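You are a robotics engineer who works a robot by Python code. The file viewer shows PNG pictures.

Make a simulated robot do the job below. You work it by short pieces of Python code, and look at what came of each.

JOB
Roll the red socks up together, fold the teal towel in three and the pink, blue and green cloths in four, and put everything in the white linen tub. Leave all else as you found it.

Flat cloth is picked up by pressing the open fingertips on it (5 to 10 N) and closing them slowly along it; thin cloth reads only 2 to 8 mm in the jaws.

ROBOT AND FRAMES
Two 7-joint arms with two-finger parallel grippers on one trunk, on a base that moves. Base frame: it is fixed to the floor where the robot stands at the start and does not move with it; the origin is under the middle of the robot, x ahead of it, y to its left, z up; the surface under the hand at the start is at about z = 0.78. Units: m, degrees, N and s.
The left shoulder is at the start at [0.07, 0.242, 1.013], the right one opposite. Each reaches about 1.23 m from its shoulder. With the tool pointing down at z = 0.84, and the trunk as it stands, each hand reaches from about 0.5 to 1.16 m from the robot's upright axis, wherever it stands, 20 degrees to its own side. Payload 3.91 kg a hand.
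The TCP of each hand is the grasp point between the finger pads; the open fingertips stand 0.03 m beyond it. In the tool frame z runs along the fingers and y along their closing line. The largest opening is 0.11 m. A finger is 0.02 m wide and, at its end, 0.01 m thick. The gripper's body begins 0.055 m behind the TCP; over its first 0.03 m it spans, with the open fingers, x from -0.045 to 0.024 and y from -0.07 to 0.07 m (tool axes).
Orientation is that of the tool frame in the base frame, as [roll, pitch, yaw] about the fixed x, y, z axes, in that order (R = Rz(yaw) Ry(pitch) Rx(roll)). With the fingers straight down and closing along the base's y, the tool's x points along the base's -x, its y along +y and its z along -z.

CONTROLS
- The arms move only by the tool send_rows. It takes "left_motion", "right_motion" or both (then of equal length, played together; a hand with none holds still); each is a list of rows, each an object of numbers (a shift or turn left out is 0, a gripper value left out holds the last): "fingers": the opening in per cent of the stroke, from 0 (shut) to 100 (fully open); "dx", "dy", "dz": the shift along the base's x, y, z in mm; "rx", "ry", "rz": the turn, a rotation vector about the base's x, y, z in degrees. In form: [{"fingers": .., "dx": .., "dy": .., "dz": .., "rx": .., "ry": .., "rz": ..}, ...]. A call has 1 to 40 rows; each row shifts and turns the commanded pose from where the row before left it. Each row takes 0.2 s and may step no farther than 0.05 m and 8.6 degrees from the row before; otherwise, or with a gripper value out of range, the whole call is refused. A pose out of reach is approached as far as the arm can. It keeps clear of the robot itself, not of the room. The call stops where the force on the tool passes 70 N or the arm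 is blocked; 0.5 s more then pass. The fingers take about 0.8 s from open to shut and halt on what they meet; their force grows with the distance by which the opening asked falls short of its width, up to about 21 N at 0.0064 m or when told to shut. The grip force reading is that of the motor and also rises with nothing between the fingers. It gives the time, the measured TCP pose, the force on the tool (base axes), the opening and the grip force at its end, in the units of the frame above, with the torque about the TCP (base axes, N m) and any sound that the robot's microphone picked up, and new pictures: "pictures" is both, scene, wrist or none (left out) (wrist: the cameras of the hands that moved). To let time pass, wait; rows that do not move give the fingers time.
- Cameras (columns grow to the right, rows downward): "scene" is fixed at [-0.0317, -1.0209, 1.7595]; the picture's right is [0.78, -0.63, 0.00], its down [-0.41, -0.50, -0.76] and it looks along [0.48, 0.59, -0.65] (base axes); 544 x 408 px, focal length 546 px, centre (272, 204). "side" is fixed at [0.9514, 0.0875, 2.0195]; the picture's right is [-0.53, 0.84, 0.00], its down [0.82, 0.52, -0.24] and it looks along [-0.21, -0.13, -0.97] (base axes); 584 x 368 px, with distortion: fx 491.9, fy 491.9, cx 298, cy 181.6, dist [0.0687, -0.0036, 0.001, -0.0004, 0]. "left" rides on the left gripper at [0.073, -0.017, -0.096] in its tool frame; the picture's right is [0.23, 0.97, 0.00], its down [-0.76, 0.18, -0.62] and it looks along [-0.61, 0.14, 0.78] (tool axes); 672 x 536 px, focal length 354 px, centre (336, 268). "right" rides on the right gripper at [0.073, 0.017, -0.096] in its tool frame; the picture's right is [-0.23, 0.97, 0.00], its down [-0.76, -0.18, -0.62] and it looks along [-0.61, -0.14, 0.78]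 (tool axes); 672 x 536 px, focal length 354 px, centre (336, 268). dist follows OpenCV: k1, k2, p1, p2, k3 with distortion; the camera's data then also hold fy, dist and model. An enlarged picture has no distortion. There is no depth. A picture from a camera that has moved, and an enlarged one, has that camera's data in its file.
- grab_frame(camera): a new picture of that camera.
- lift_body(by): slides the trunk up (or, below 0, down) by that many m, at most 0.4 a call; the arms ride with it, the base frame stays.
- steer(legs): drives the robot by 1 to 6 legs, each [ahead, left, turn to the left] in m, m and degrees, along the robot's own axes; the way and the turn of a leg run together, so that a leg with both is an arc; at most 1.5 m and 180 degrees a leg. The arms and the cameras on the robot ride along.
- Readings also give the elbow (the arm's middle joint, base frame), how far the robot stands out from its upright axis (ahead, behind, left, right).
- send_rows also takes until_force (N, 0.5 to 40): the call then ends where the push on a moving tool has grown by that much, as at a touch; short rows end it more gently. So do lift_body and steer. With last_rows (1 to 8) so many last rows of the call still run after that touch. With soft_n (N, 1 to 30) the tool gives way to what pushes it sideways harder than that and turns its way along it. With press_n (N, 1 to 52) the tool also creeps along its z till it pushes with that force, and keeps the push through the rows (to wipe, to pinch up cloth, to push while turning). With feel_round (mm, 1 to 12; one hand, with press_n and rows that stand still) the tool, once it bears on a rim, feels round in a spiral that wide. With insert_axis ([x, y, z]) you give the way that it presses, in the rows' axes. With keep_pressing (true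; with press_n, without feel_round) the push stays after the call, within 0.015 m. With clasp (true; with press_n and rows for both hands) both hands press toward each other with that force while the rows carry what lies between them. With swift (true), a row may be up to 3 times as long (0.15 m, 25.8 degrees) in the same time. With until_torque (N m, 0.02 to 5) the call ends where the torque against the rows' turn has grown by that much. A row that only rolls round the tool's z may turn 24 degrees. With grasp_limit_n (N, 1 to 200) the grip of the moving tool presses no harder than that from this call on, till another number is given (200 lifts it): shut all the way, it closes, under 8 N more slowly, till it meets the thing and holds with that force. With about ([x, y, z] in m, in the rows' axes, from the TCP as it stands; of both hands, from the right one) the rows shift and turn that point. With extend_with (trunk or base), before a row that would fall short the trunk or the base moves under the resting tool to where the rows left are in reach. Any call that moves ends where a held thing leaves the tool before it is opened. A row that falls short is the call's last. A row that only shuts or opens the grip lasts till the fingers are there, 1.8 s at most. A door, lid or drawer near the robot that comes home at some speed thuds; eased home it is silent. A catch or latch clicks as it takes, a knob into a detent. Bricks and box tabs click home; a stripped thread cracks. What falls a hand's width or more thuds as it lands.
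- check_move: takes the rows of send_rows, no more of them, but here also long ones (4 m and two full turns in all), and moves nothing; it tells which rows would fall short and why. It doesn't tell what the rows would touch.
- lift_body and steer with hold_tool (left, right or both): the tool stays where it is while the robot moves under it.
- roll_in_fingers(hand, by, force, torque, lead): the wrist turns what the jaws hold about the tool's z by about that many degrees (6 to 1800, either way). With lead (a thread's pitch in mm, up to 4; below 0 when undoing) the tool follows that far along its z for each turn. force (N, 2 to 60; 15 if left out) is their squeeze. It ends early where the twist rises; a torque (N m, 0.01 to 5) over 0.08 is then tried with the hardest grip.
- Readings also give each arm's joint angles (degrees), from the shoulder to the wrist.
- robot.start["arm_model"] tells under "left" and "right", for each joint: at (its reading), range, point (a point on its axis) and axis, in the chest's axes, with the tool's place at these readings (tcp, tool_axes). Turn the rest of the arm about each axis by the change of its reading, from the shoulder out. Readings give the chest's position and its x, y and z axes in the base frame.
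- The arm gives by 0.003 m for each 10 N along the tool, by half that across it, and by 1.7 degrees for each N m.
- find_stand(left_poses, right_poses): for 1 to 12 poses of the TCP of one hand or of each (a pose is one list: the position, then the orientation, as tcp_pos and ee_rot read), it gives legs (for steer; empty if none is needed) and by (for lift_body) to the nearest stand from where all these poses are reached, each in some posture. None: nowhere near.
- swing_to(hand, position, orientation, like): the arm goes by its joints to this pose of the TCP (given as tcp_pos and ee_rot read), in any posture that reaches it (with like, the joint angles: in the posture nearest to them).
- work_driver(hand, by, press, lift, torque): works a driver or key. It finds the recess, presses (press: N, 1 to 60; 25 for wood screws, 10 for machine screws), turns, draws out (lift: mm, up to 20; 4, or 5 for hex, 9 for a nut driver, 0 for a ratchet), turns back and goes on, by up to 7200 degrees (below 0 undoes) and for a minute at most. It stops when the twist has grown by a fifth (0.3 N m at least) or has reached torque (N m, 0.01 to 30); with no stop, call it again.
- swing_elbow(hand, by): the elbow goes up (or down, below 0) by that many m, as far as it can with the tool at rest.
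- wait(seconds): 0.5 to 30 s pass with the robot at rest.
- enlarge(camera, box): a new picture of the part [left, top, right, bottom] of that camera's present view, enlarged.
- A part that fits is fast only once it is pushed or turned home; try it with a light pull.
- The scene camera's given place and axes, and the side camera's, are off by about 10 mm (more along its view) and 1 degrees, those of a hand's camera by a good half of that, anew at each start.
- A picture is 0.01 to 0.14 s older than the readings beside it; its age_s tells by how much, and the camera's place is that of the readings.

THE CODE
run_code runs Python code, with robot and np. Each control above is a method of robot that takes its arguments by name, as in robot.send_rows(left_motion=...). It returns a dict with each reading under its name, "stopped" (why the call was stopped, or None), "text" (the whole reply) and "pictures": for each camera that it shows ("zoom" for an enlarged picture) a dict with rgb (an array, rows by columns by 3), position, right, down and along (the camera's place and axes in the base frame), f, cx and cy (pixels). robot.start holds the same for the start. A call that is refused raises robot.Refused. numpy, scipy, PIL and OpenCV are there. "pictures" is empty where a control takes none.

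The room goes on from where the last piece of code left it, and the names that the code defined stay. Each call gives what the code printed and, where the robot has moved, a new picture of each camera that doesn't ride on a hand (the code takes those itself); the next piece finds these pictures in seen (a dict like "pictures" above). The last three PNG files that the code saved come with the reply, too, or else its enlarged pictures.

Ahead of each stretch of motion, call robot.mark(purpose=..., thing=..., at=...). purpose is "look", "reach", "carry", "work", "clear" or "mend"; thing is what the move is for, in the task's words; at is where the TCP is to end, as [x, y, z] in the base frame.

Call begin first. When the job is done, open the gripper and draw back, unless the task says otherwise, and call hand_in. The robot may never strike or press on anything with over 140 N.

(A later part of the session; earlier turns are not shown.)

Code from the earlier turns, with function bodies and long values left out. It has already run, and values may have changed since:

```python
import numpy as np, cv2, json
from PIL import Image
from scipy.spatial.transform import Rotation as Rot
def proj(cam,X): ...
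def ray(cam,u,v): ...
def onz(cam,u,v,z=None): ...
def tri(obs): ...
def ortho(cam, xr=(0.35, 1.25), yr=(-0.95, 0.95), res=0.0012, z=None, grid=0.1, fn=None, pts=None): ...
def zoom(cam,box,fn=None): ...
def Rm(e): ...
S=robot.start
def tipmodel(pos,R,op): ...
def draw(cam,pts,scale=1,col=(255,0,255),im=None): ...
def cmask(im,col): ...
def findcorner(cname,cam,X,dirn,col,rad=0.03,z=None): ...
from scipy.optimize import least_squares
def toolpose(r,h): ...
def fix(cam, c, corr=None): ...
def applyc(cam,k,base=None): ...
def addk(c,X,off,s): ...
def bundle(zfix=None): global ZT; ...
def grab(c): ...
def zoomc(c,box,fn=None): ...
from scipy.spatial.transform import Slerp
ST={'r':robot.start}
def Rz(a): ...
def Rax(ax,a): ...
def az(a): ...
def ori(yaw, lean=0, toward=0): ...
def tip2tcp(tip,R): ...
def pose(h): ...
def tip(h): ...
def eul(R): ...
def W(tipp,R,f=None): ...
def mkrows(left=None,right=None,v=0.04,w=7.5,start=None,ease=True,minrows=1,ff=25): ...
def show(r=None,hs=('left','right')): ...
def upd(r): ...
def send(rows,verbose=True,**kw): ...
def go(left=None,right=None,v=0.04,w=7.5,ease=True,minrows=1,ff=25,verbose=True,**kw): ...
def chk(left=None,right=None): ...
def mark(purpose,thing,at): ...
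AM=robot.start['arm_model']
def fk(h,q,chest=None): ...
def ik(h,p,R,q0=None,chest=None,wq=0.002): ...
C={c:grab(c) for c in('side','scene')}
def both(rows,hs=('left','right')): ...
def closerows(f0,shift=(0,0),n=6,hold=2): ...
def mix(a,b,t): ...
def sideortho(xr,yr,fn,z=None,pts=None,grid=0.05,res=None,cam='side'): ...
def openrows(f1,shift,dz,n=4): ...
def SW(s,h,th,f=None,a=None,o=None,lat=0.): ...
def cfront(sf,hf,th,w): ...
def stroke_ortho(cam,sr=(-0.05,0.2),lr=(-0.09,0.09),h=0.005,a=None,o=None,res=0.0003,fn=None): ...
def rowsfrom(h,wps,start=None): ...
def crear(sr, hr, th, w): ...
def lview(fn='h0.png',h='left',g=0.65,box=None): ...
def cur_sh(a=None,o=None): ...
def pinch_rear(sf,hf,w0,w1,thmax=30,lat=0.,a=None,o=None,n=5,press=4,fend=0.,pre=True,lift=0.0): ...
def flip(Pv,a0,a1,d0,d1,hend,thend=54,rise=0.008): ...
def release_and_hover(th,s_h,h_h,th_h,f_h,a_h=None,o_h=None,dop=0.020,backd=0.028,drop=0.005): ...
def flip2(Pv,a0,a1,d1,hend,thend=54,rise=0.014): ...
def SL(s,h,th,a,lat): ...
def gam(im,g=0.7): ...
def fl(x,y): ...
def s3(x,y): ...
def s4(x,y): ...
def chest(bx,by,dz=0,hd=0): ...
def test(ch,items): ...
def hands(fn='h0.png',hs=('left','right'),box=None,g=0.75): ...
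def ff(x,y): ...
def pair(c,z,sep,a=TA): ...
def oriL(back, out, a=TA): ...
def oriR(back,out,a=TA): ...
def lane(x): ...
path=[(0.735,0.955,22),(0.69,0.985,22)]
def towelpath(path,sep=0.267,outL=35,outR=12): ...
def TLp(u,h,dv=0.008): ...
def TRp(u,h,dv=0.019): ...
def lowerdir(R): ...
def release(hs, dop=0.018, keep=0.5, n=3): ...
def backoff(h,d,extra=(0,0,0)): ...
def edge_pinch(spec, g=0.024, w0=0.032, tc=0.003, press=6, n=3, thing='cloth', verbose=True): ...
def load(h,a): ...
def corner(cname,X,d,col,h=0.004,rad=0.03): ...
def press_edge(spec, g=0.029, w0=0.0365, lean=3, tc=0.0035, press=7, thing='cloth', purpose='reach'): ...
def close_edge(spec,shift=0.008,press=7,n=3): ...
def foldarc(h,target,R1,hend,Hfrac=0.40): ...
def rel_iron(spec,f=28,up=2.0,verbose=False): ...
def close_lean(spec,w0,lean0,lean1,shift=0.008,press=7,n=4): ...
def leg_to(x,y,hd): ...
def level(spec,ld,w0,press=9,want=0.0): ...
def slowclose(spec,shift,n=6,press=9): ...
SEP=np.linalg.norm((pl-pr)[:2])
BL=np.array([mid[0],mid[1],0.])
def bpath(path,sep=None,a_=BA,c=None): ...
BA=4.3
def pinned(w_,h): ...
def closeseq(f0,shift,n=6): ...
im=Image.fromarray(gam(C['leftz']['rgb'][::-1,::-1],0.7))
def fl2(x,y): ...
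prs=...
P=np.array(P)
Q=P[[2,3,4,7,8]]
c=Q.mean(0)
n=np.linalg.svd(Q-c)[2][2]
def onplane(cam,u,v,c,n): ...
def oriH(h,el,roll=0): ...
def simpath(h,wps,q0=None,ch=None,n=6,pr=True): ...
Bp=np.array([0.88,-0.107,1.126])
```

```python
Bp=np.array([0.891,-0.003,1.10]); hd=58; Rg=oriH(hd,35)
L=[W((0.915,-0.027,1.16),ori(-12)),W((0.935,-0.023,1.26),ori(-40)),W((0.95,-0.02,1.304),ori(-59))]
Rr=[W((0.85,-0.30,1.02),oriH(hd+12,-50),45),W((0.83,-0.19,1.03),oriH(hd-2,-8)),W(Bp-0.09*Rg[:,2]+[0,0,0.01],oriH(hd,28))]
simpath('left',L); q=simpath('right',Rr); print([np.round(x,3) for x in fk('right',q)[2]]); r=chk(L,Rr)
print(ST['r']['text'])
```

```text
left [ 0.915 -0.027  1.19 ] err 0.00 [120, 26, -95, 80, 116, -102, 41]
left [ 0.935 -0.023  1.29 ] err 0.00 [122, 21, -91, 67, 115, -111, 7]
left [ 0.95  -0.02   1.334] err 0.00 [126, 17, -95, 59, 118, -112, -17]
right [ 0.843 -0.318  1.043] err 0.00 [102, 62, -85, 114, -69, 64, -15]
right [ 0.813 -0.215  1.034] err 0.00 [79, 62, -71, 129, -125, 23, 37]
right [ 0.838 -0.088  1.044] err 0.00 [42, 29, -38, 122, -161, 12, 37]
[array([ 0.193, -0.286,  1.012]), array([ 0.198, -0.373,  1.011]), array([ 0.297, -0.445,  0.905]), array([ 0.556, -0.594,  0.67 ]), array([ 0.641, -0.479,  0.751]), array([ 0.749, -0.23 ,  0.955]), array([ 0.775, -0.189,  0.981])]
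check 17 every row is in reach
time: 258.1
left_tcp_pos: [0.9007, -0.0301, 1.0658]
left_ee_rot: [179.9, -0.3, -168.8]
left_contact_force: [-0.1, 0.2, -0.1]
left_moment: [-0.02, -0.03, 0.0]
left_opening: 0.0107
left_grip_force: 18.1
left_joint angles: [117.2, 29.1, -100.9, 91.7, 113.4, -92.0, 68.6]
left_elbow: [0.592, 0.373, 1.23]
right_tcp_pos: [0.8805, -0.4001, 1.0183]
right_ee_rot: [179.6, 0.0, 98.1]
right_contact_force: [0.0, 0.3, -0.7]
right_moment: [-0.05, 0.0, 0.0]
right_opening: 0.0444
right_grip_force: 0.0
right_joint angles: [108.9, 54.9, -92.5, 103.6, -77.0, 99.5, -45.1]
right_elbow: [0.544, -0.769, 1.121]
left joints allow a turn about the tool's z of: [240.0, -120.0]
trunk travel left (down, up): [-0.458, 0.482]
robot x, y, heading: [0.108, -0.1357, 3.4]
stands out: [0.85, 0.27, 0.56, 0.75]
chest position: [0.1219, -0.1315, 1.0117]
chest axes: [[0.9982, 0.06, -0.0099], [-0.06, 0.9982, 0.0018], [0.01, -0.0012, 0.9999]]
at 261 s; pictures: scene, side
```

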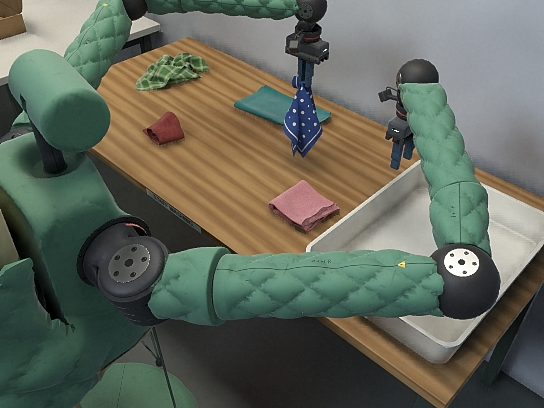

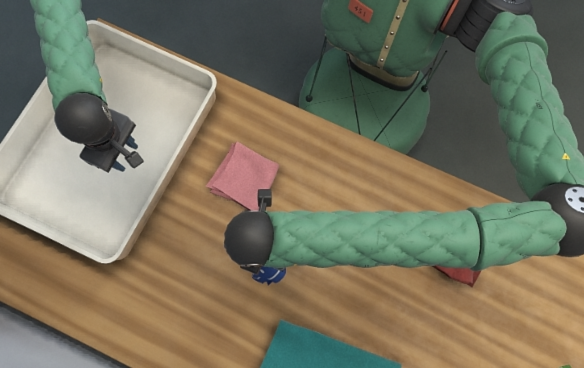

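```python
def ike(h,p,R,q0,ze,ch=None):
    q0=np.array(q0,float); rg=np.array(AM[h]['range'])
    def res(q):
        a,B,pts=fk(h,q,ch); return np.concatenate([(a-p)*100,Rot.from_matrix(B@R.T).as_rotvec()*20,(q-q0)*0.0005,[(pts[3][2]-ze)*2]])
    o=least_squares(res,np.clip(q0,rg[:,0]+3.1,rg[:,1]-3.1),bounds=(rg[:,0]+3,rg[:,1]-3))
    return o.x,np.linalg.norm(o.fun[:6])
def simpe(h,wps,ze=1.12,q0=None,ch=None,n=6,start=None):
    q=np.array(ST['r'][h+'_joint angles'] if q0 is None else q0,float); p,R=pose(h) if start is None else start
    for w in wps:
        sl=Slerp([0,1],Rot.from_matrix(np.array([R,w[1]])))
        for t in np.linspace(0,1,n+1)[1:]:
            q,e=ike(h,p*(1-t)+w[0]*t,sl(t).as_matrix(),q,ze,ch)
        p,R=w[0],w[1]; pts=fk(h,q,ch)[2]
        print(h,np.round(p,3),'err %.2f'%e,np.round(q).astype(int).tolist(),'elb',np.round(pts[3],2),'wr',np.round(pts[5],2))
    return q
for hd in (40,58,95):
    print(hd); Rg=oriH(hd,35)
    Rr=[W((0.85,-0.30,1.02),oriH((hd+98)/2,-50),45),W((0.85,-0.19,1.03),oriH(hd,-8)),W(Bp-0.09*Rg[:,2]+[0,0,0.01],oriH(hd,28)),W(Bp,Rg)]
    simpe('right',Rr)
```

```text
40
right [ 0.843 -0.318  1.043] err 0.00 [114, 62, -99, 114, -65, 58, -16] elb [ 0.49 -0.82  1.12] wr [ 0.8  -0.43  1.19]
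right [ 0.827 -0.209  1.034] err 0.01 [101, 60, -96, 132, -161, 36, 80] elb [ 0.52 -0.8   1.06] wr [ 0.68 -0.33  1.06]
right [ 0.814 -0.067  1.044] err 0.03 [26, 1, -22, 127, -161, 32, 1] elb [ 0.47 -0.35  0.54] wr [ 0.69 -0.18  0.96]
right [ 0.872 -0.019  1.083] err 0.02 [32, -4, -23, 117, -161, 22, -2] elb [ 0.51 -0.3   0.57] wr [ 0.75 -0.12  0.97]
58
right [ 0.846 -0.319  1.043] err 0.00 [114, 61, -99, 111, -58, 61, -29] elb [ 0.5  -0.81  1.12] wr [ 0.82 -0.44  1.19]
right [ 0.834 -0.215  1.034] err 0.00 [114, 61, -111, 126, -161, 8, 81] elb [ 0.5  -0.81  1.11] wr [ 0.73 -0.37  1.06]
right [ 0.838 -0.088  1.044] err 0.05 [42, 29, -38, 122, -161, 11, 37] elb [ 0.56 -0.6   0.67] wr [ 0.75 -0.23  0.96]
right [ 0.878 -0.024  1.083] err 0.04 [45, 18, -37, 113, -161, 8, 30] elb [ 0.59 -0.49  0.66] wr [ 0.8  -0.16  0.97]
95
right [ 0.852 -0.319  1.043] err 0.00 [112, 58, -98, 105, -47, 70, -50] elb [ 0.52 -0.8   1.12] wr [ 0.87 -0.44  1.19]
right [ 0.853 -0.22   1.034] err 0.00 [112, 55, -112, 108, 6, 42, -92] elb [ 0.54 -0.78  1.12] wr [ 0.87 -0.41  1.06]
right [ 0.9   -0.103  1.044] err 0.00 [107, 39, -119, 100, 64, 59, -141] elb [ 0.65 -0.66  1.12] wr [ 0.91 -0.27  0.96]
right [ 0.893 -0.027  1.083] err 0.00 [105, 32, -115, 99, 73, 60, -147] elb [ 0.68 -0.6   1.12] wr [ 0.91 -0.18  0.97]
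at 261 s; pictures: none, as the robot has not moved
```

```python
Bp=np.array([0.876,-0.009,1.10]); hd=105; Rg=oriH(hd,35)
L=[W((0.912,-0.01,1.17),ori(2)),W((0.93,0.02,1.304),ori(-12))]
Rr=[W((0.885,-0.29,1.03),oriH(102,-55),40),W((0.90,-0.19,1.05),oriH(hd,-15))]
r=chk(L,Rr)
if 'every row' in r['text']:
    mark('mend','blue cloth',Rr[-1][0])
    r=go(L,Rr,v=0.035,w=7); print(r['right_elbow'],r['left_elbow'])
    hands('h.png')
```

```text
check 10 every row is in reach
rows 13 wall 7s
t 264.1 stopped None
  left tip [0.9302, 0.0205, 1.3042] rot [179.9, -0.2, 168.3] F [-0.1, 0.2, -0.1] op 0.0107 g 18.5 q [131.3, 21.9, -101.9, 65.3, 123.1, -109.3, 29.9]
  right tip [0.9001, -0.1896, 1.0506] rot [-179.9, -75.2, 104.7] F [0.6, 0.3, -0.4] op 0.0444 g 0.1 q [83.2, 49.1, -69.2, 95.6, -29.5, 63.3, -63.6]
   ["left joints allow a turn about the tool's z of: [200.0, -160.0]", "right joints allow a turn about the tool's z of: [280.0, -130.0]"]
[0.598, -0.731, 0.981] [0.549, 0.307, 1.347]
at 265 s; pictures: scene, side, h.png
```

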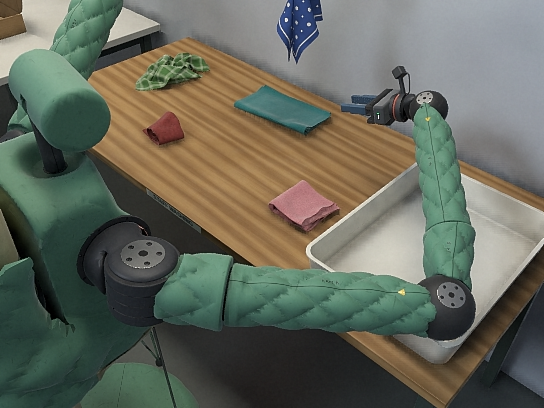

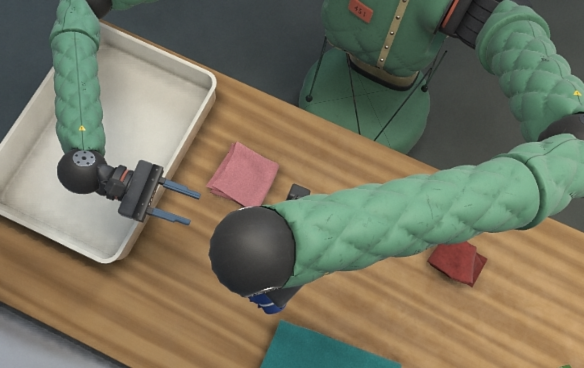

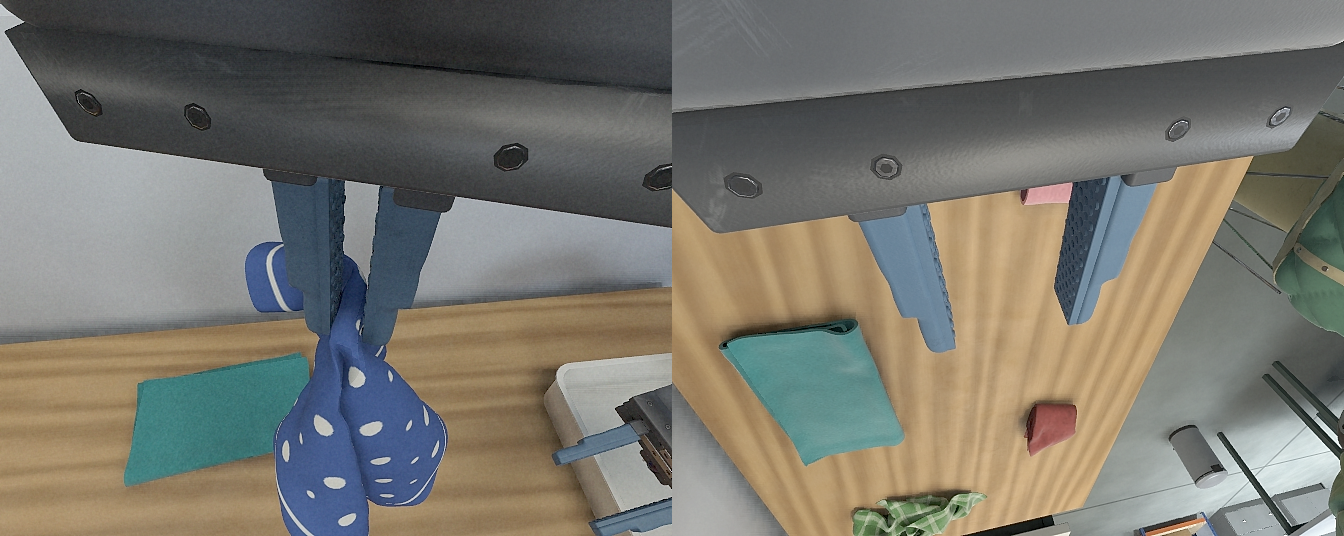

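```python
r=upd(robot.swing_elbow(hand='right',by=0.22)); show(r,['right']); print(r['right_elbow'])
Rr=[W(Bp-0.075*Rg[:,2]+[0,0,0.015],oriH(hd,27))]
q=simpath('right',Rr); print(np.round(fk('right',q)[2][3],3))
if fk('right',q)[2][3][2]>1.0:
    mark('mend','blue cloth',Rr[-1][0])
    r=go(right=Rr,v=0.035,w=7); print(r['right_elbow'])
C['right']=grab('right'); Image.fromarray(gam(C['right']['rgb'],0.8)).save('h.png')
C['scenez']=zoomc('scene',[255,0,375,90]); Image.fromarray(gam(C['scenez']['rgb'],0.8)).resize((1088,816),Image.LANCZOS).save('scz.png')
```

```text
t 267.7 stopped None
  right tip [0.9, -0.1899, 1.0501] rot [-179.6, -75.2, 104.3] F [0.2, 0.1, -1.0] op 0.0444 g 0.0 q [121.2, 46.2, -123.5, 95.6, 9.6, 58.4, -94.6]
[0.568, -0.715, 1.201]
right [ 0.899 -0.094  1.058] err 0.00 [94, 40, -100, 96, 42, 56, -121]
[ 0.656 -0.663  1.033]
rows 8 wall 5s
t 270.5 stopped None
  right tip [0.892, -0.0668, 1.072] rot [-0.1, -63.1, -74.8] F [0.3, 0.0, -1.0] op 0.0444 g 0.0 q [94.7, 40.5, -99.3, 97.0, 41.7, 55.5, -120.8]
   ["right joints allow a turn about the tool's z of: [310.0, -130.0]"]
[0.649, -0.665, 1.038]
at 271 s; pictures: scene, side, h.png, scz.png
```

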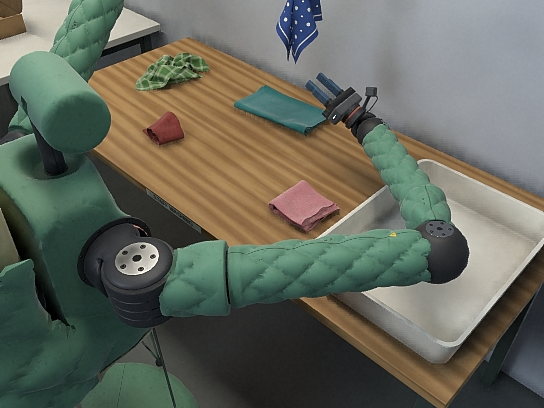

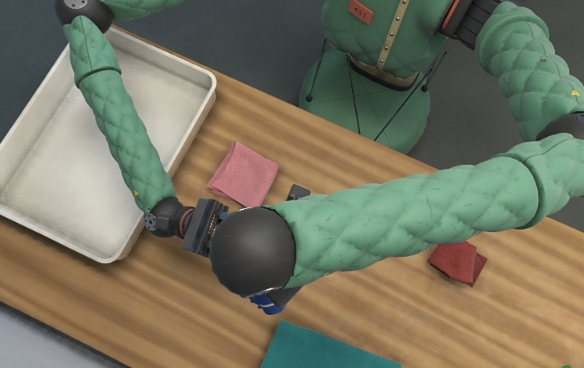

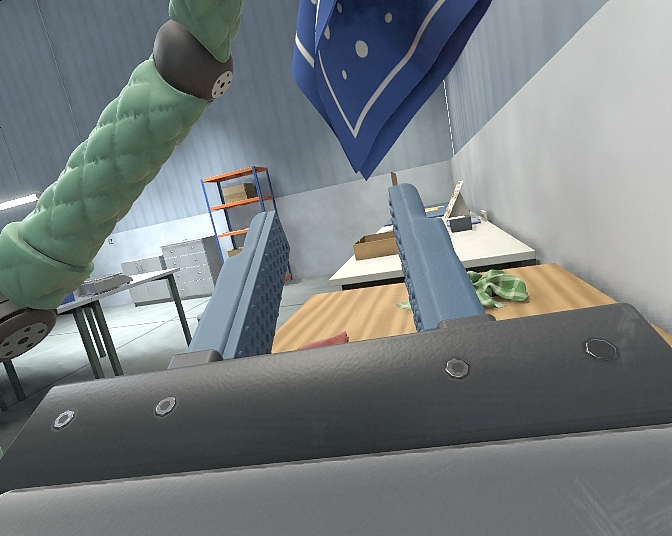

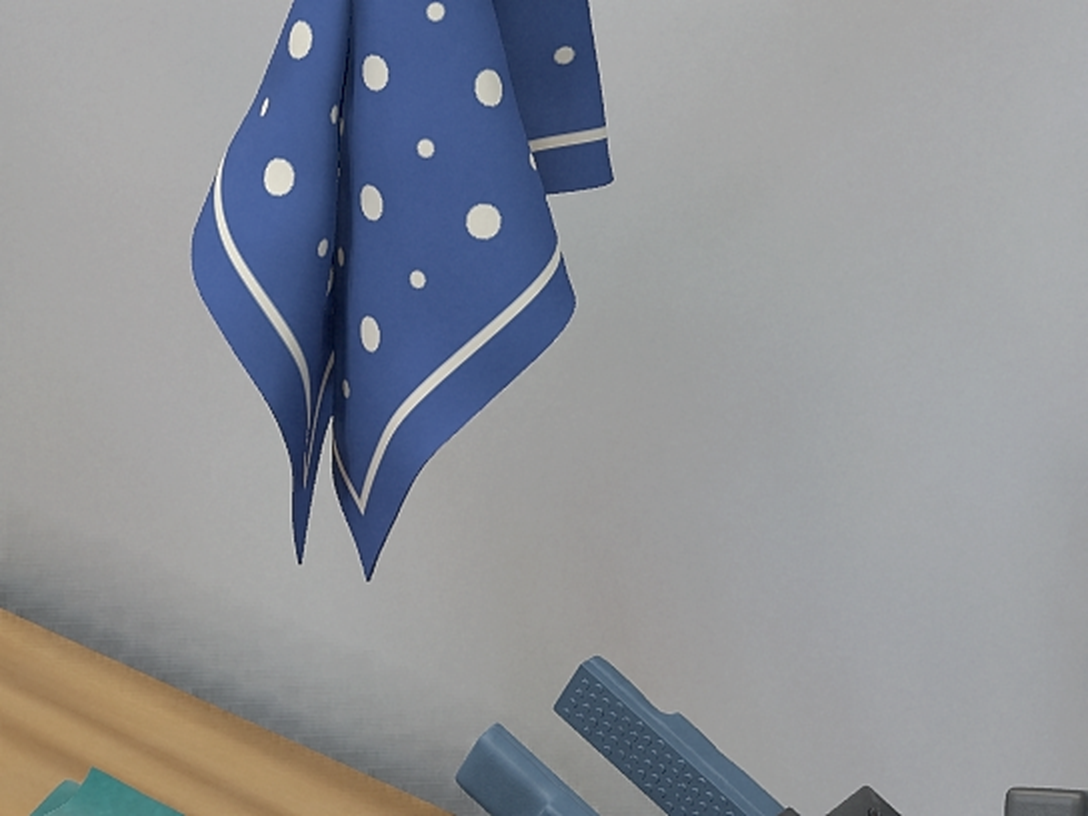

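```python
C['rightz']=zoomc('right',[260,0,500,192]); Image.fromarray(gam(C['rightz']['rgb'],0.7)).resize((1344,1072),Image.LANCZOS).save('rz.png')
```

```text
at 271 s; pictures: rz.png
```

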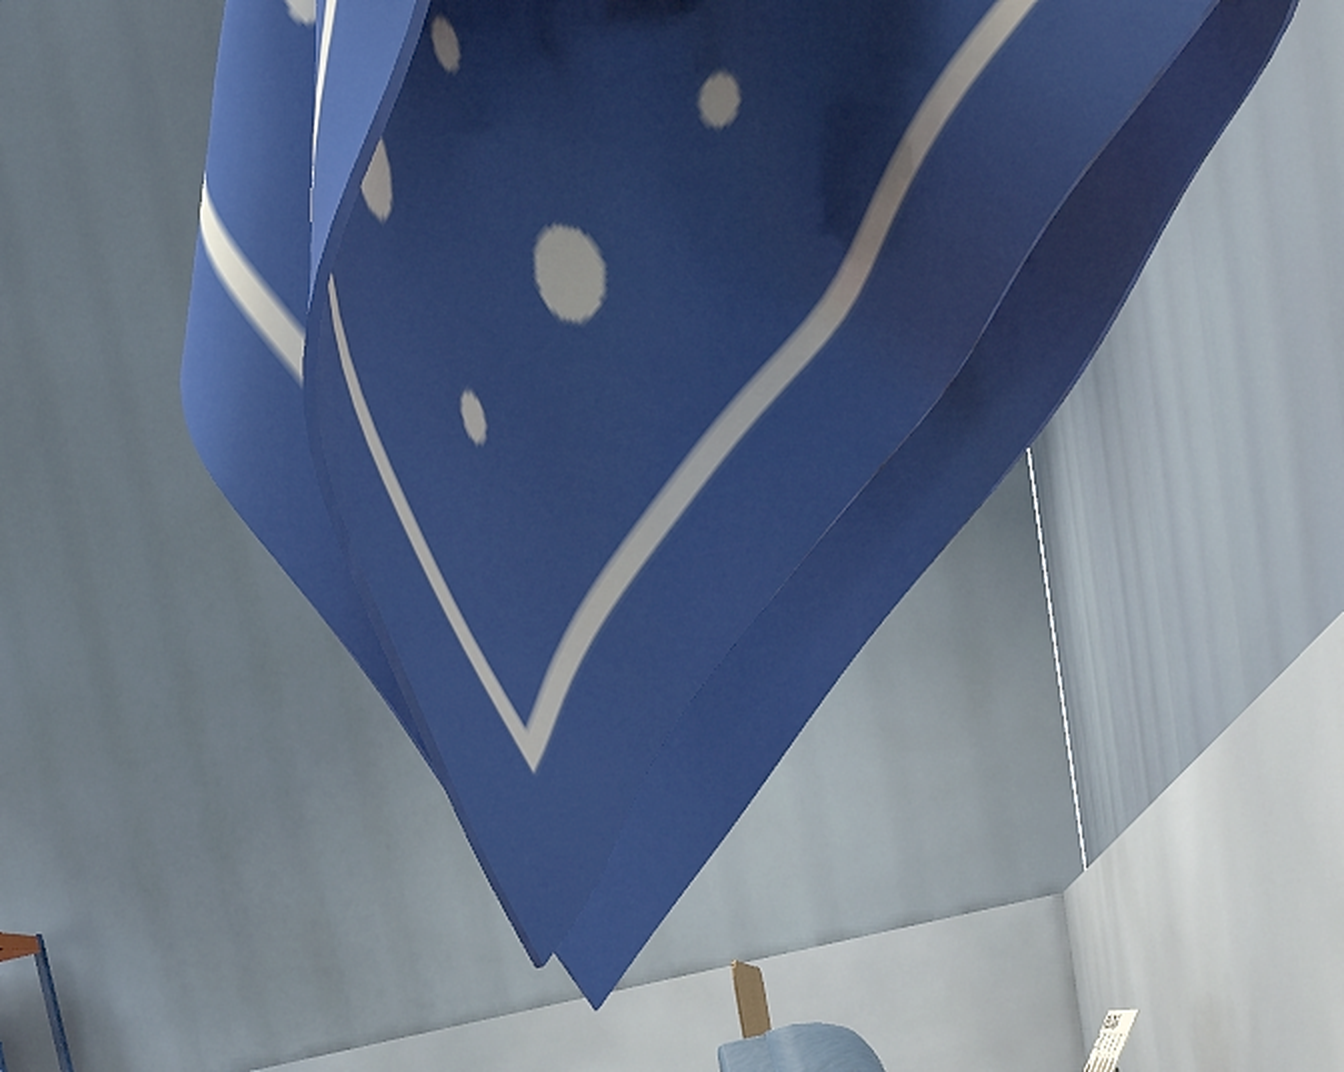

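```python
sc=dict(Bc=(368,580),Bl=(362,514),big=(370,334),sR=(417,279),sL=(345,388),big2=(483,221),Ac=(300,564),Al=(305,488),bigup=(371,202),sL2=(341,256))
rc=dict(c1=(541,966),c2=(598,1008),l=(534,772),big=(569,273),s1=(473,416),s2=(719,99),b2=(375,183),s3=(445,43))
for b,(x,y) in rc.items():
    for a,(u,v) in sc.items():
        X,e=tri([(C['scenez'],u/2,v/2),(C['rightz'],x/2,y/2)])
        d=np.linalg.norm(e[0])*1.6/C['scenez']['f']*2
        if d<0.012: print(b,a,np.round(X,4),'miss %.4f'%d, e)
print(C['rightz']['position'])
for h in ('right',):
    p,R=pose(h)
    for s in (-1,1): print(2*proj(C['scenez'],tip(h)+s*R[:,1]*0.027)[0], proj(C['right'],tip(h)+s*R[:,1]*0.027+R[:,0]*0.008)[0])
```

```text
c1 Bc [ 0.886  -0.0037  1.0924] miss 0.0016 [array([ 0.6, -1.1]), array([-1.3,  4.1])]
c1 Ac [0.8787 0.0183 1.0927] miss 0.0043 [array([ 1.3, -3.1]), array([-3.1,  9.1])]
c2 Bc [0.8902 0.0014 1.0881] miss 0.0008 [array([0. , 0.6]), array([ 0.4, -0.8])]
c2 Ac [0.8833 0.0241 1.088 ] miss 0.0019 [array([ 0.7, -1.3]), array([-1.4,  4.1])]
l Bl [0.8874 0.0014 1.1114] miss 0.0023 [array([ 1. , -1.5]), array([-2. ,  5.6])]
l Al [0.8817 0.0208 1.1143] miss 0.0027 [array([ 1. , -1.8]), array([-2. ,  5.8])]
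big big [0.8977 0.0128 1.1595] miss 0.0007 [array([ 0.5, -0.2]), array([-0.6,  1.7])]
s1 sL [0.8858 0.0091 1.1481] miss 0.0020 [array([ 1. , -1.2]), array([-1.8,  5.1])]
s2 sR [0.9154 0.0137 1.1705] miss 0.0016 [array([-0.5,  1.1]), array([ 1.5, -3.4])]
s2 bigup [0.9143 0.0373 1.1833] miss 0.0101 [array([-4.7,  6.2]), array([  9.5, -22.9])]
s2 sL2 [0.9091 0.0358 1.1758] miss 0.0093 [array([ 4.8, -5.4]), array([-9.3, 21.9])]
b2 big [ 0.8841 -0.002   1.1679] miss 0.0004 [array([0.3, 0.1]), array([-0.3,  0.8])]
s3 sR [ 0.8962 -0.0044  1.1787] miss 0.0086 [array([-3.9,  5.4]), array([  7.7, -22.8])]
s3 sL2 [0.8882 0.0157 1.1848] miss 0.0017 [array([ 1. , -0.8]), array([-1.5,  4.3])]
[ 0.94687681 -0.2032852   1.08044884]
[473.92121587 747.43692501] [264.94645057 218.68846339]
[572.16229695 678.4248516 ] [396.73910798 191.41540204]
at 271 s; pictures: none, as the robot has not moved
```

```python
Rg=oriH(100,38); T=np.array([0.8845,0.001,1.116])
Rr=[W(T-0.035*Rg[:,2]+[0,0,0.003],oriH(102,34),38),W(T,Rg,36)]
q=simpath('right',Rr); print(np.round(fk('right',q)[2][3],3))
mark('mend','blue cloth',Rr[-1][0])
r=go(right=Rr,v=0.02,w=6); print(r['right_elbow'])
C['rightz']=zoomc('right',[200,60,470,276]); Image.fromarray(gam(C['rightz']['rgb'],0.7)).save('rz.png')
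C['scenez']=zoomc('scene',[265,20,345,80]); Image.fromarray(gam(C['scenez']['rgb'],0.8)).resize((1088,816),Image.LANCZOS).save('scz.png')
```

```text
right [ 0.894 -0.05   1.081] err 0.00 [90, 36, -94, 97, 49, 52, -128]
right [ 0.889 -0.022  1.098] err 0.00 [88, 34, -90, 97, 53, 49, -134]
[ 0.684 -0.614  0.989]
rows 6 wall 3s
t 272.4 stopped None
  right tip [0.8842, 0.0015, 1.1155] rot [0.5, -52.1, -80.6] F [0.4, 0.2, -0.6] op 0.0414 g 0.1 q [88.7, 34.6, -90.2, 98.6, 54.0, 49.1, -135.0]
   ["right joints allow a turn about the tool's z of: [310.0, -120.0]"]
[0.678, -0.616, 0.997]
at 273 s; pictures: scene, side, rz.png, scz.png
```

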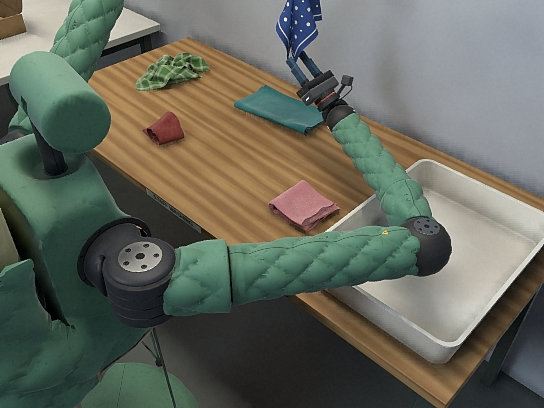

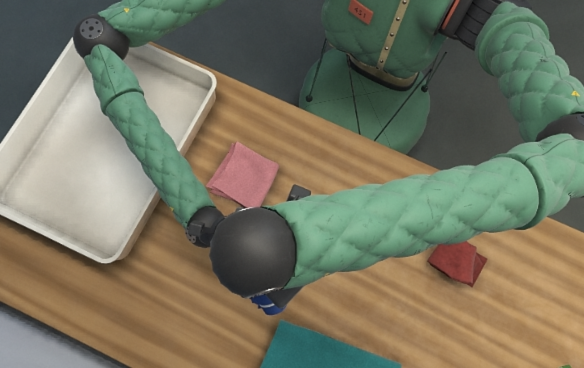

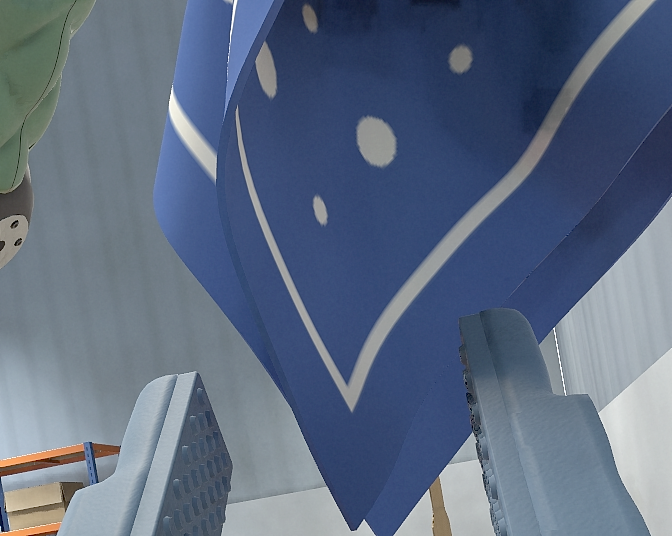

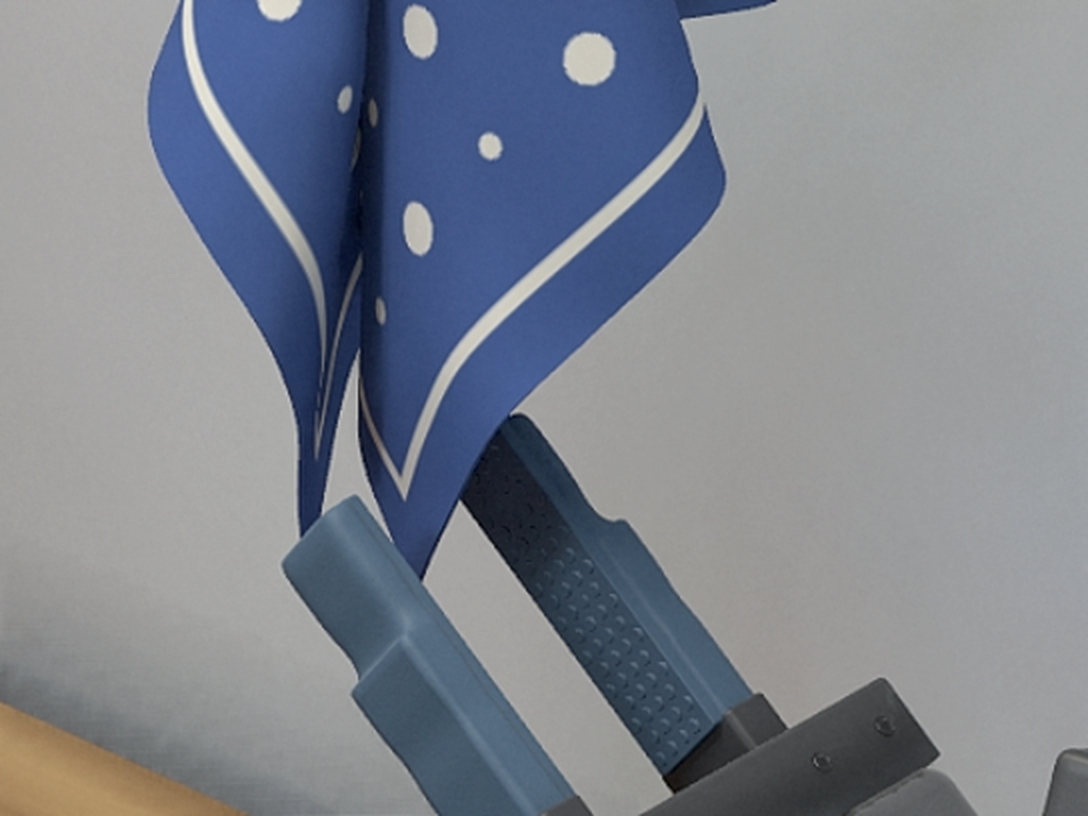

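```python
d=Rg[:,2]*4+np.array([0,0,0.5])
rows=[dict(fingers=28.,dx=d[0]*0.6,dy=d[1]*0.6,dz=d[2]*0.6),dict(fingers=20.,dx=d[0]*0.4,dy=d[1]*0.4,dz=d[2]*0.4),dict(fingers=12.),dict(dz=0),dict(fingers=0.),dict(fingers=0.),dict(fingers=0.)]
r=send({'right_motion':rows})
C['rightz']=zoomc('right',[200,60,470,276]); Image.fromarray(gam(C['rightz']['rgb'],0.7)).save('rz.png')
C['scenez']=zoomc('scene',[265,20,345,80]); Image.fromarray(gam(C['scenez']['rgb'],0.8)).resize((1088,816),Image.LANCZOS).save('scz.png')
```

```text
rows 7 wall 4s
t 275.1 stopped None
  right tip [0.8833, 0.0049, 1.1186] rot [0.2, -52.1, -80.4] F [0.3, 0.4, -0.5] op 0.0019 g 20.6 q [88.6, 34.4, -89.8, 98.7, 54.2, 48.6, -135.0]
   ["right joints allow a turn about the tool's z of: [310.0, -120.0]"]
at 275 s; pictures: scene, side, rz.png, scz.png
```

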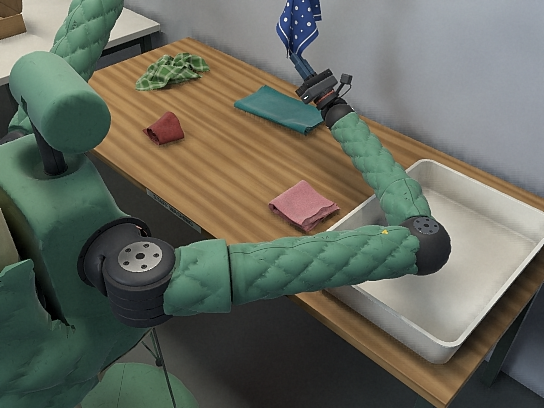

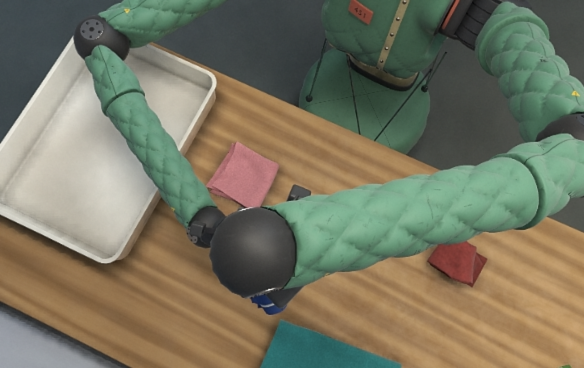

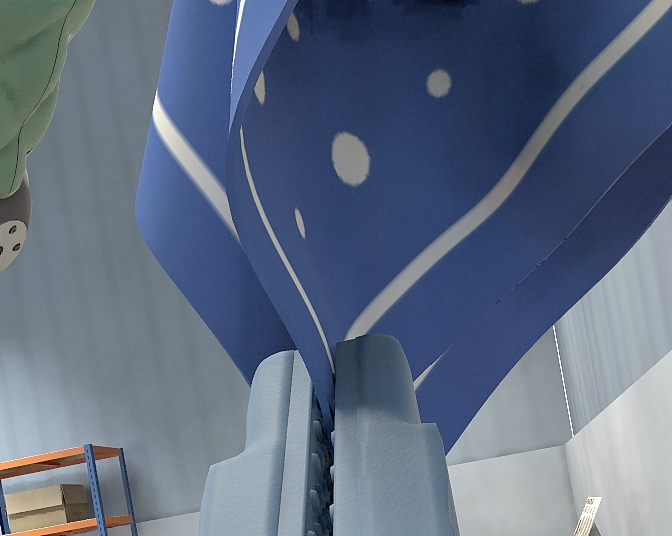

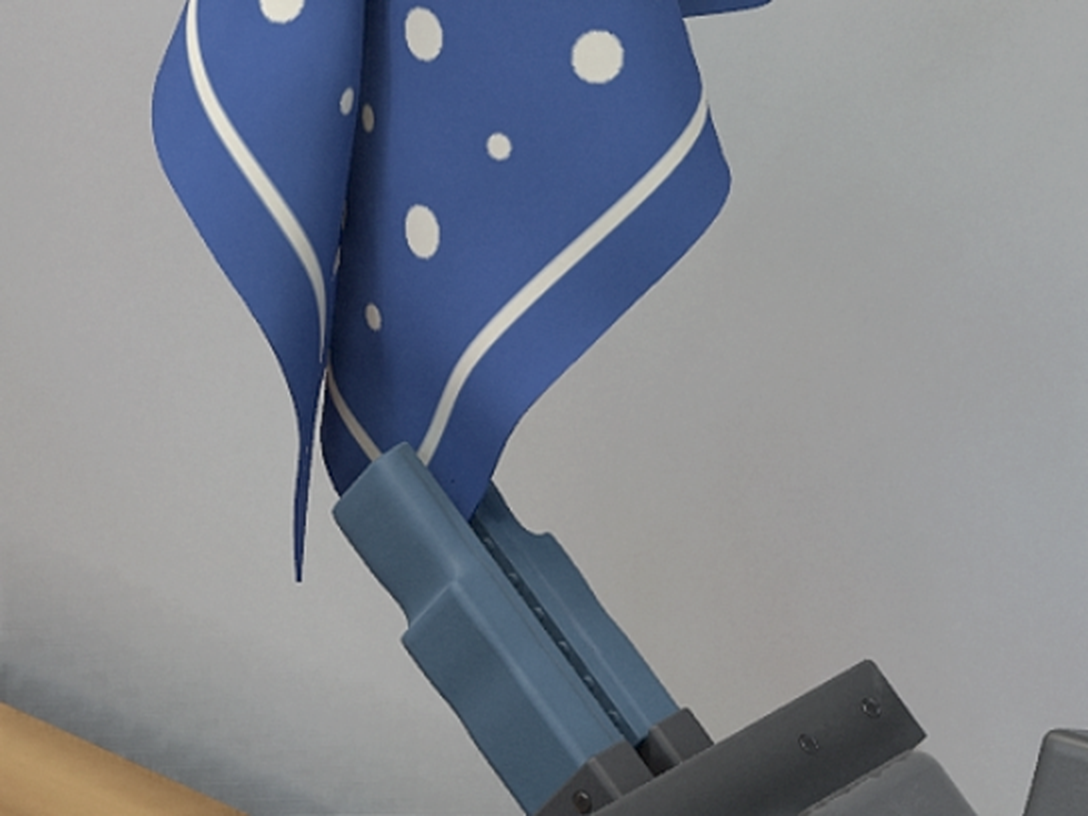

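```python
def oriHd(h,el): return oriH(h,el,180)
L1=[W((0.925,0.06,1.27),ori(-20)),W((0.92,0.10,1.22),ori(-35))]
R1=[W((0.885,-0.03,1.14),oriH(100,15)),W((0.885,-0.07,1.17),oriH(99,-15))]
L2=[W((0.92,0.105,1.22),ori(-42),35),W((0.91,0.14,1.16),oriHd(-110,-65)),W((0.90,0.13,1.04),oriHd(-95,-30),40)]
R2=[W((0.885,-0.08,1.185),oriH(99,-28)),W((0.885,-0.095,1.22),oriH(98,-60)),W((0.885,-0.10,1.25),oriH(98,-88))]
q=simpath('left',L1+L2); print(np.round(fk('left',q)[2][3],3))
q=simpath('right',R1+R2); print(np.round(fk('right',q)[2][3],3))
r=chk(L1+L2,R1+R2)
```

```text
left [0.925 0.06  1.3  ] err 0.00 [129, 26, -102, 69, 121, -108, 21]
left [0.92 0.1  1.25] err 0.00 [126, 32, -101, 76, 118, -106, 7]
left [0.92  0.105 1.25 ] err 0.00 [126, 32, -100, 76, 117, -106, -1]
left [0.914 0.152 1.187] err 0.00 [111, 42, -85, 78, 127, -103, -66]
left [0.902 0.156 1.055] err 0.00 [93, 54, -79, 90, 145, -74, -64]
[0.488 0.551 1.033]
right [ 0.89  -0.059  1.132] err 0.00 [107, 39, -105, 98, 40, 44, -115]
right [ 0.89  -0.099  1.178] err 0.00 [132, 35, -126, 95, 21, 48, -90]
right [ 0.889 -0.106  1.199] err 0.00 [140, 30, -133, 92, 14, 54, -82]
right [ 0.887 -0.11   1.246] err 0.00 [151, 16, -144, 83, -1, 69, -70]
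right [ 0.885 -0.101  1.28 ] err 0.00 [153, 6, -144, 75, -19, 85, -62]
[ 0.474 -0.392  1.474]
check 22 every row is in reach
at 275 s; pictures: scene, side
```

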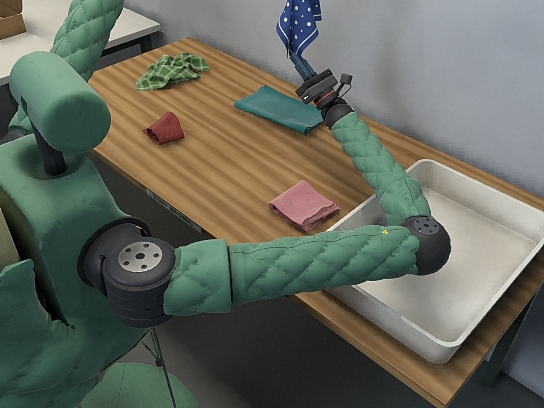

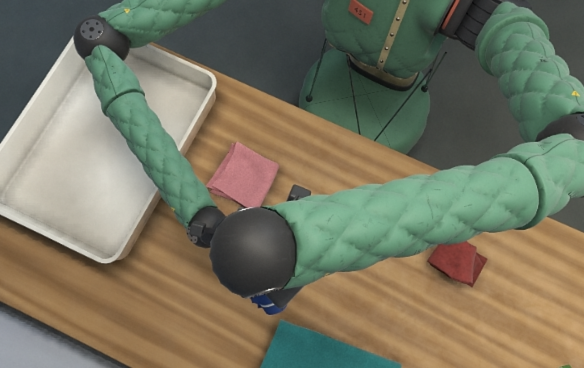

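```python
L2=[W((0.92,0.105,1.22),ori(-42),35),W((0.91,0.14,1.17),oriHd(-115,-72)),W((0.90,0.12,1.07),oriHd(-95,-45),40)]
R2=[W((0.885,-0.08,1.185),oriH(99,-28)),W((0.885,-0.095,1.215),oriH(98,-60)),W((0.885,-0.10,1.24),oriH(98,-88))]
mark('mend','blue cloth',R2[-1][0])
r=go(L1+L2,R1+R2,v=0.035,w=7.5); print(r['right_elbow'],r['left_elbow'])
r=upd(robot.wait(seconds=0.6))
hands('h.png')
C['scenez']=zoomc('scene',[215,10,415,160]); Image.fromarray(gam(C['scenez']['rgb'],0.8)).resize((1088,816),Image.LANCZOS).save('scz.png')
```

```text
rows 25 wall 15s
t 281.4 stopped None
  left tip [0.8996, 0.1197, 1.0704] rot [-179.9, 44.9, 85.1] F [1.1, -0.1, -0.6] op 0.0425 g 0.0 q [101.4, 51.1, -81.9, 90.8, 134.2, -80.4, -54.8]
  right tip [0.8851, -0.0999, 1.2399] rot [-179.7, -2.0, 98.0] F [0.5, 0.3, -0.5] op 0.0019 g 21.3 q [145.0, 15.9, -125.9, 77.7, -35.2, 89.4, -49.9]
   ["left joints allow a turn about the tool's z of: [120.0, -250.0]", "right joints allow a turn about the tool's z of: [230.0, -140.0]"]
[0.524, -0.468, 1.43] [0.502, 0.535, 1.088]
at 285 s; pictures: scene, side, h.png, scz.png
```

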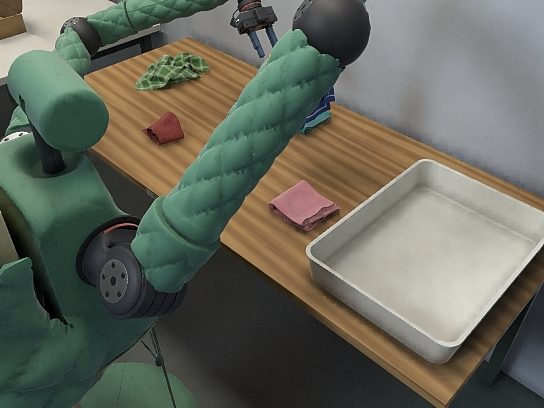

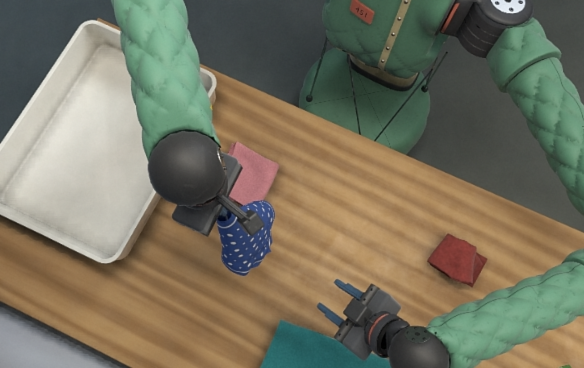

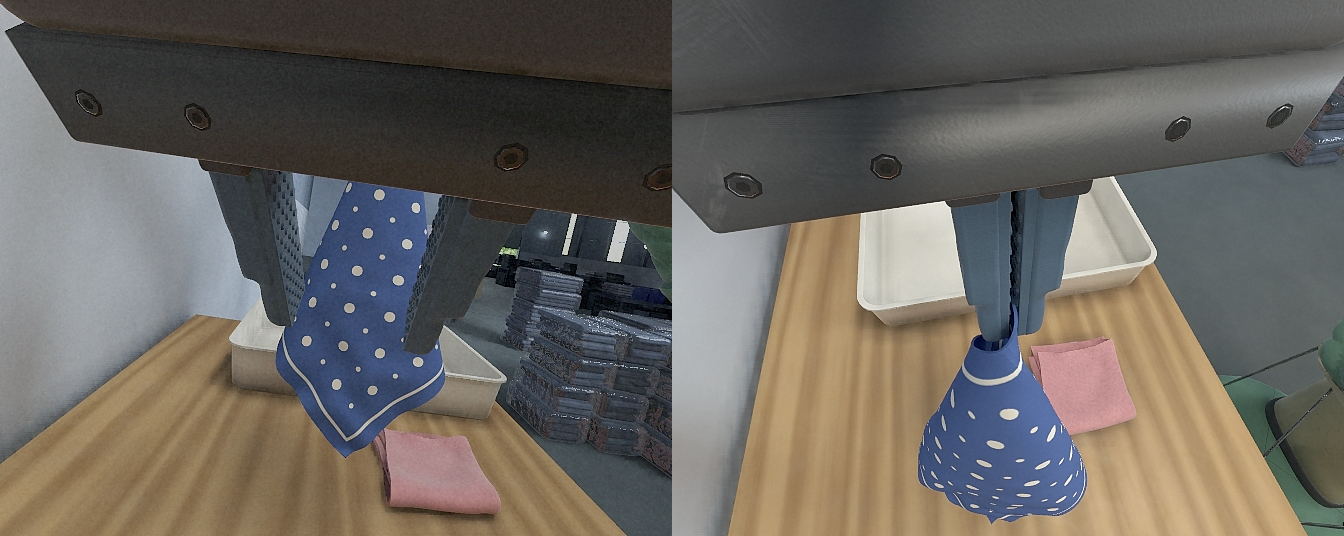

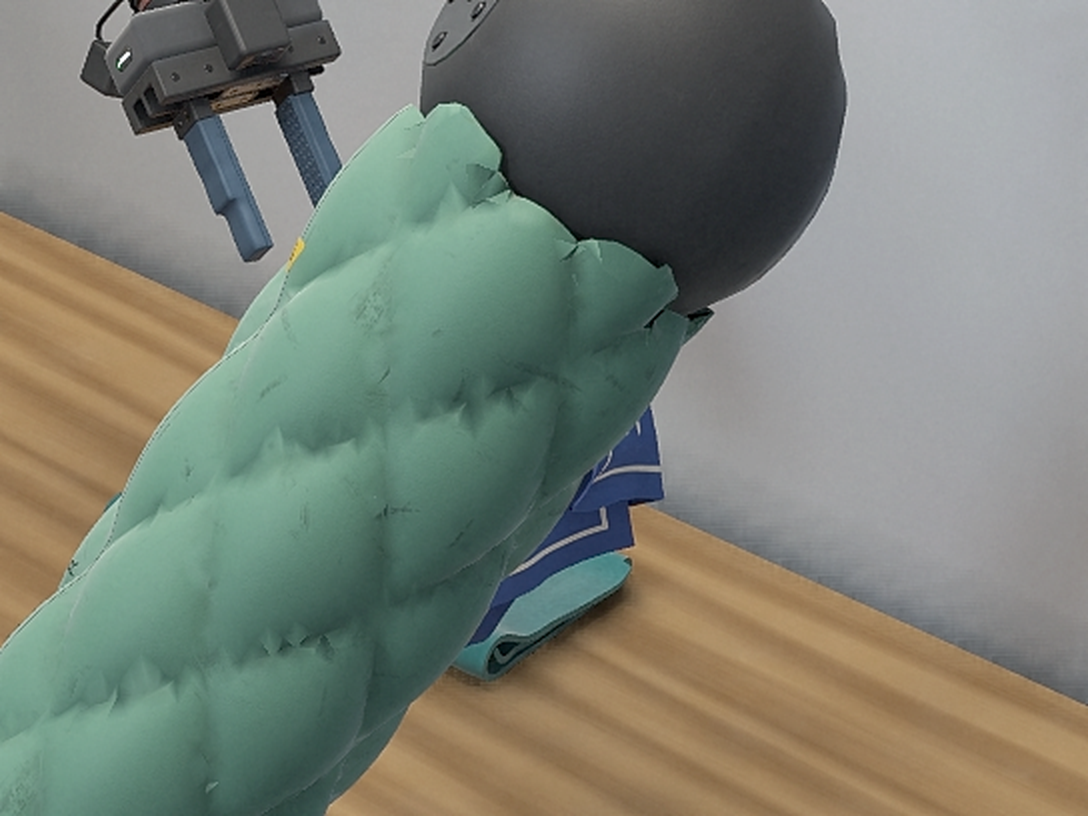

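```python
mark('look','blue cloth',pose('right')[0])
r=upd(robot.swing_elbow(hand='right',by=-0.15)); show(r,['right']); print(r['right_elbow'])
C['scenez']=zoomc('scene',[235,10,415,145]); Image.fromarray(gam(C['scenez']['rgb'],0.8)).resize((1088,816),Image.LANCZOS).save('scz.png')
C['sidez']=zoomc('side',[175,180,325,275]); Image.fromarray(gam(C['sidez']['rgb'],0.8)).resize((1168,736),Image.LANCZOS).save('sdz.png')
```

```text
t 287.2 stopped None
  right tip [0.8846, -0.0999, 1.2406] rot [-179.9, -2.0, 98.0] F [0.2, 0.4, -0.6] op 0.0019 g 21.5 q [122.7, 22.5, -88.3, 77.8, -61.5, 107.4, -33.8]
[0.638, -0.515, 1.287]
at 288 s; pictures: scene, side, scz.png, sdz.png
```

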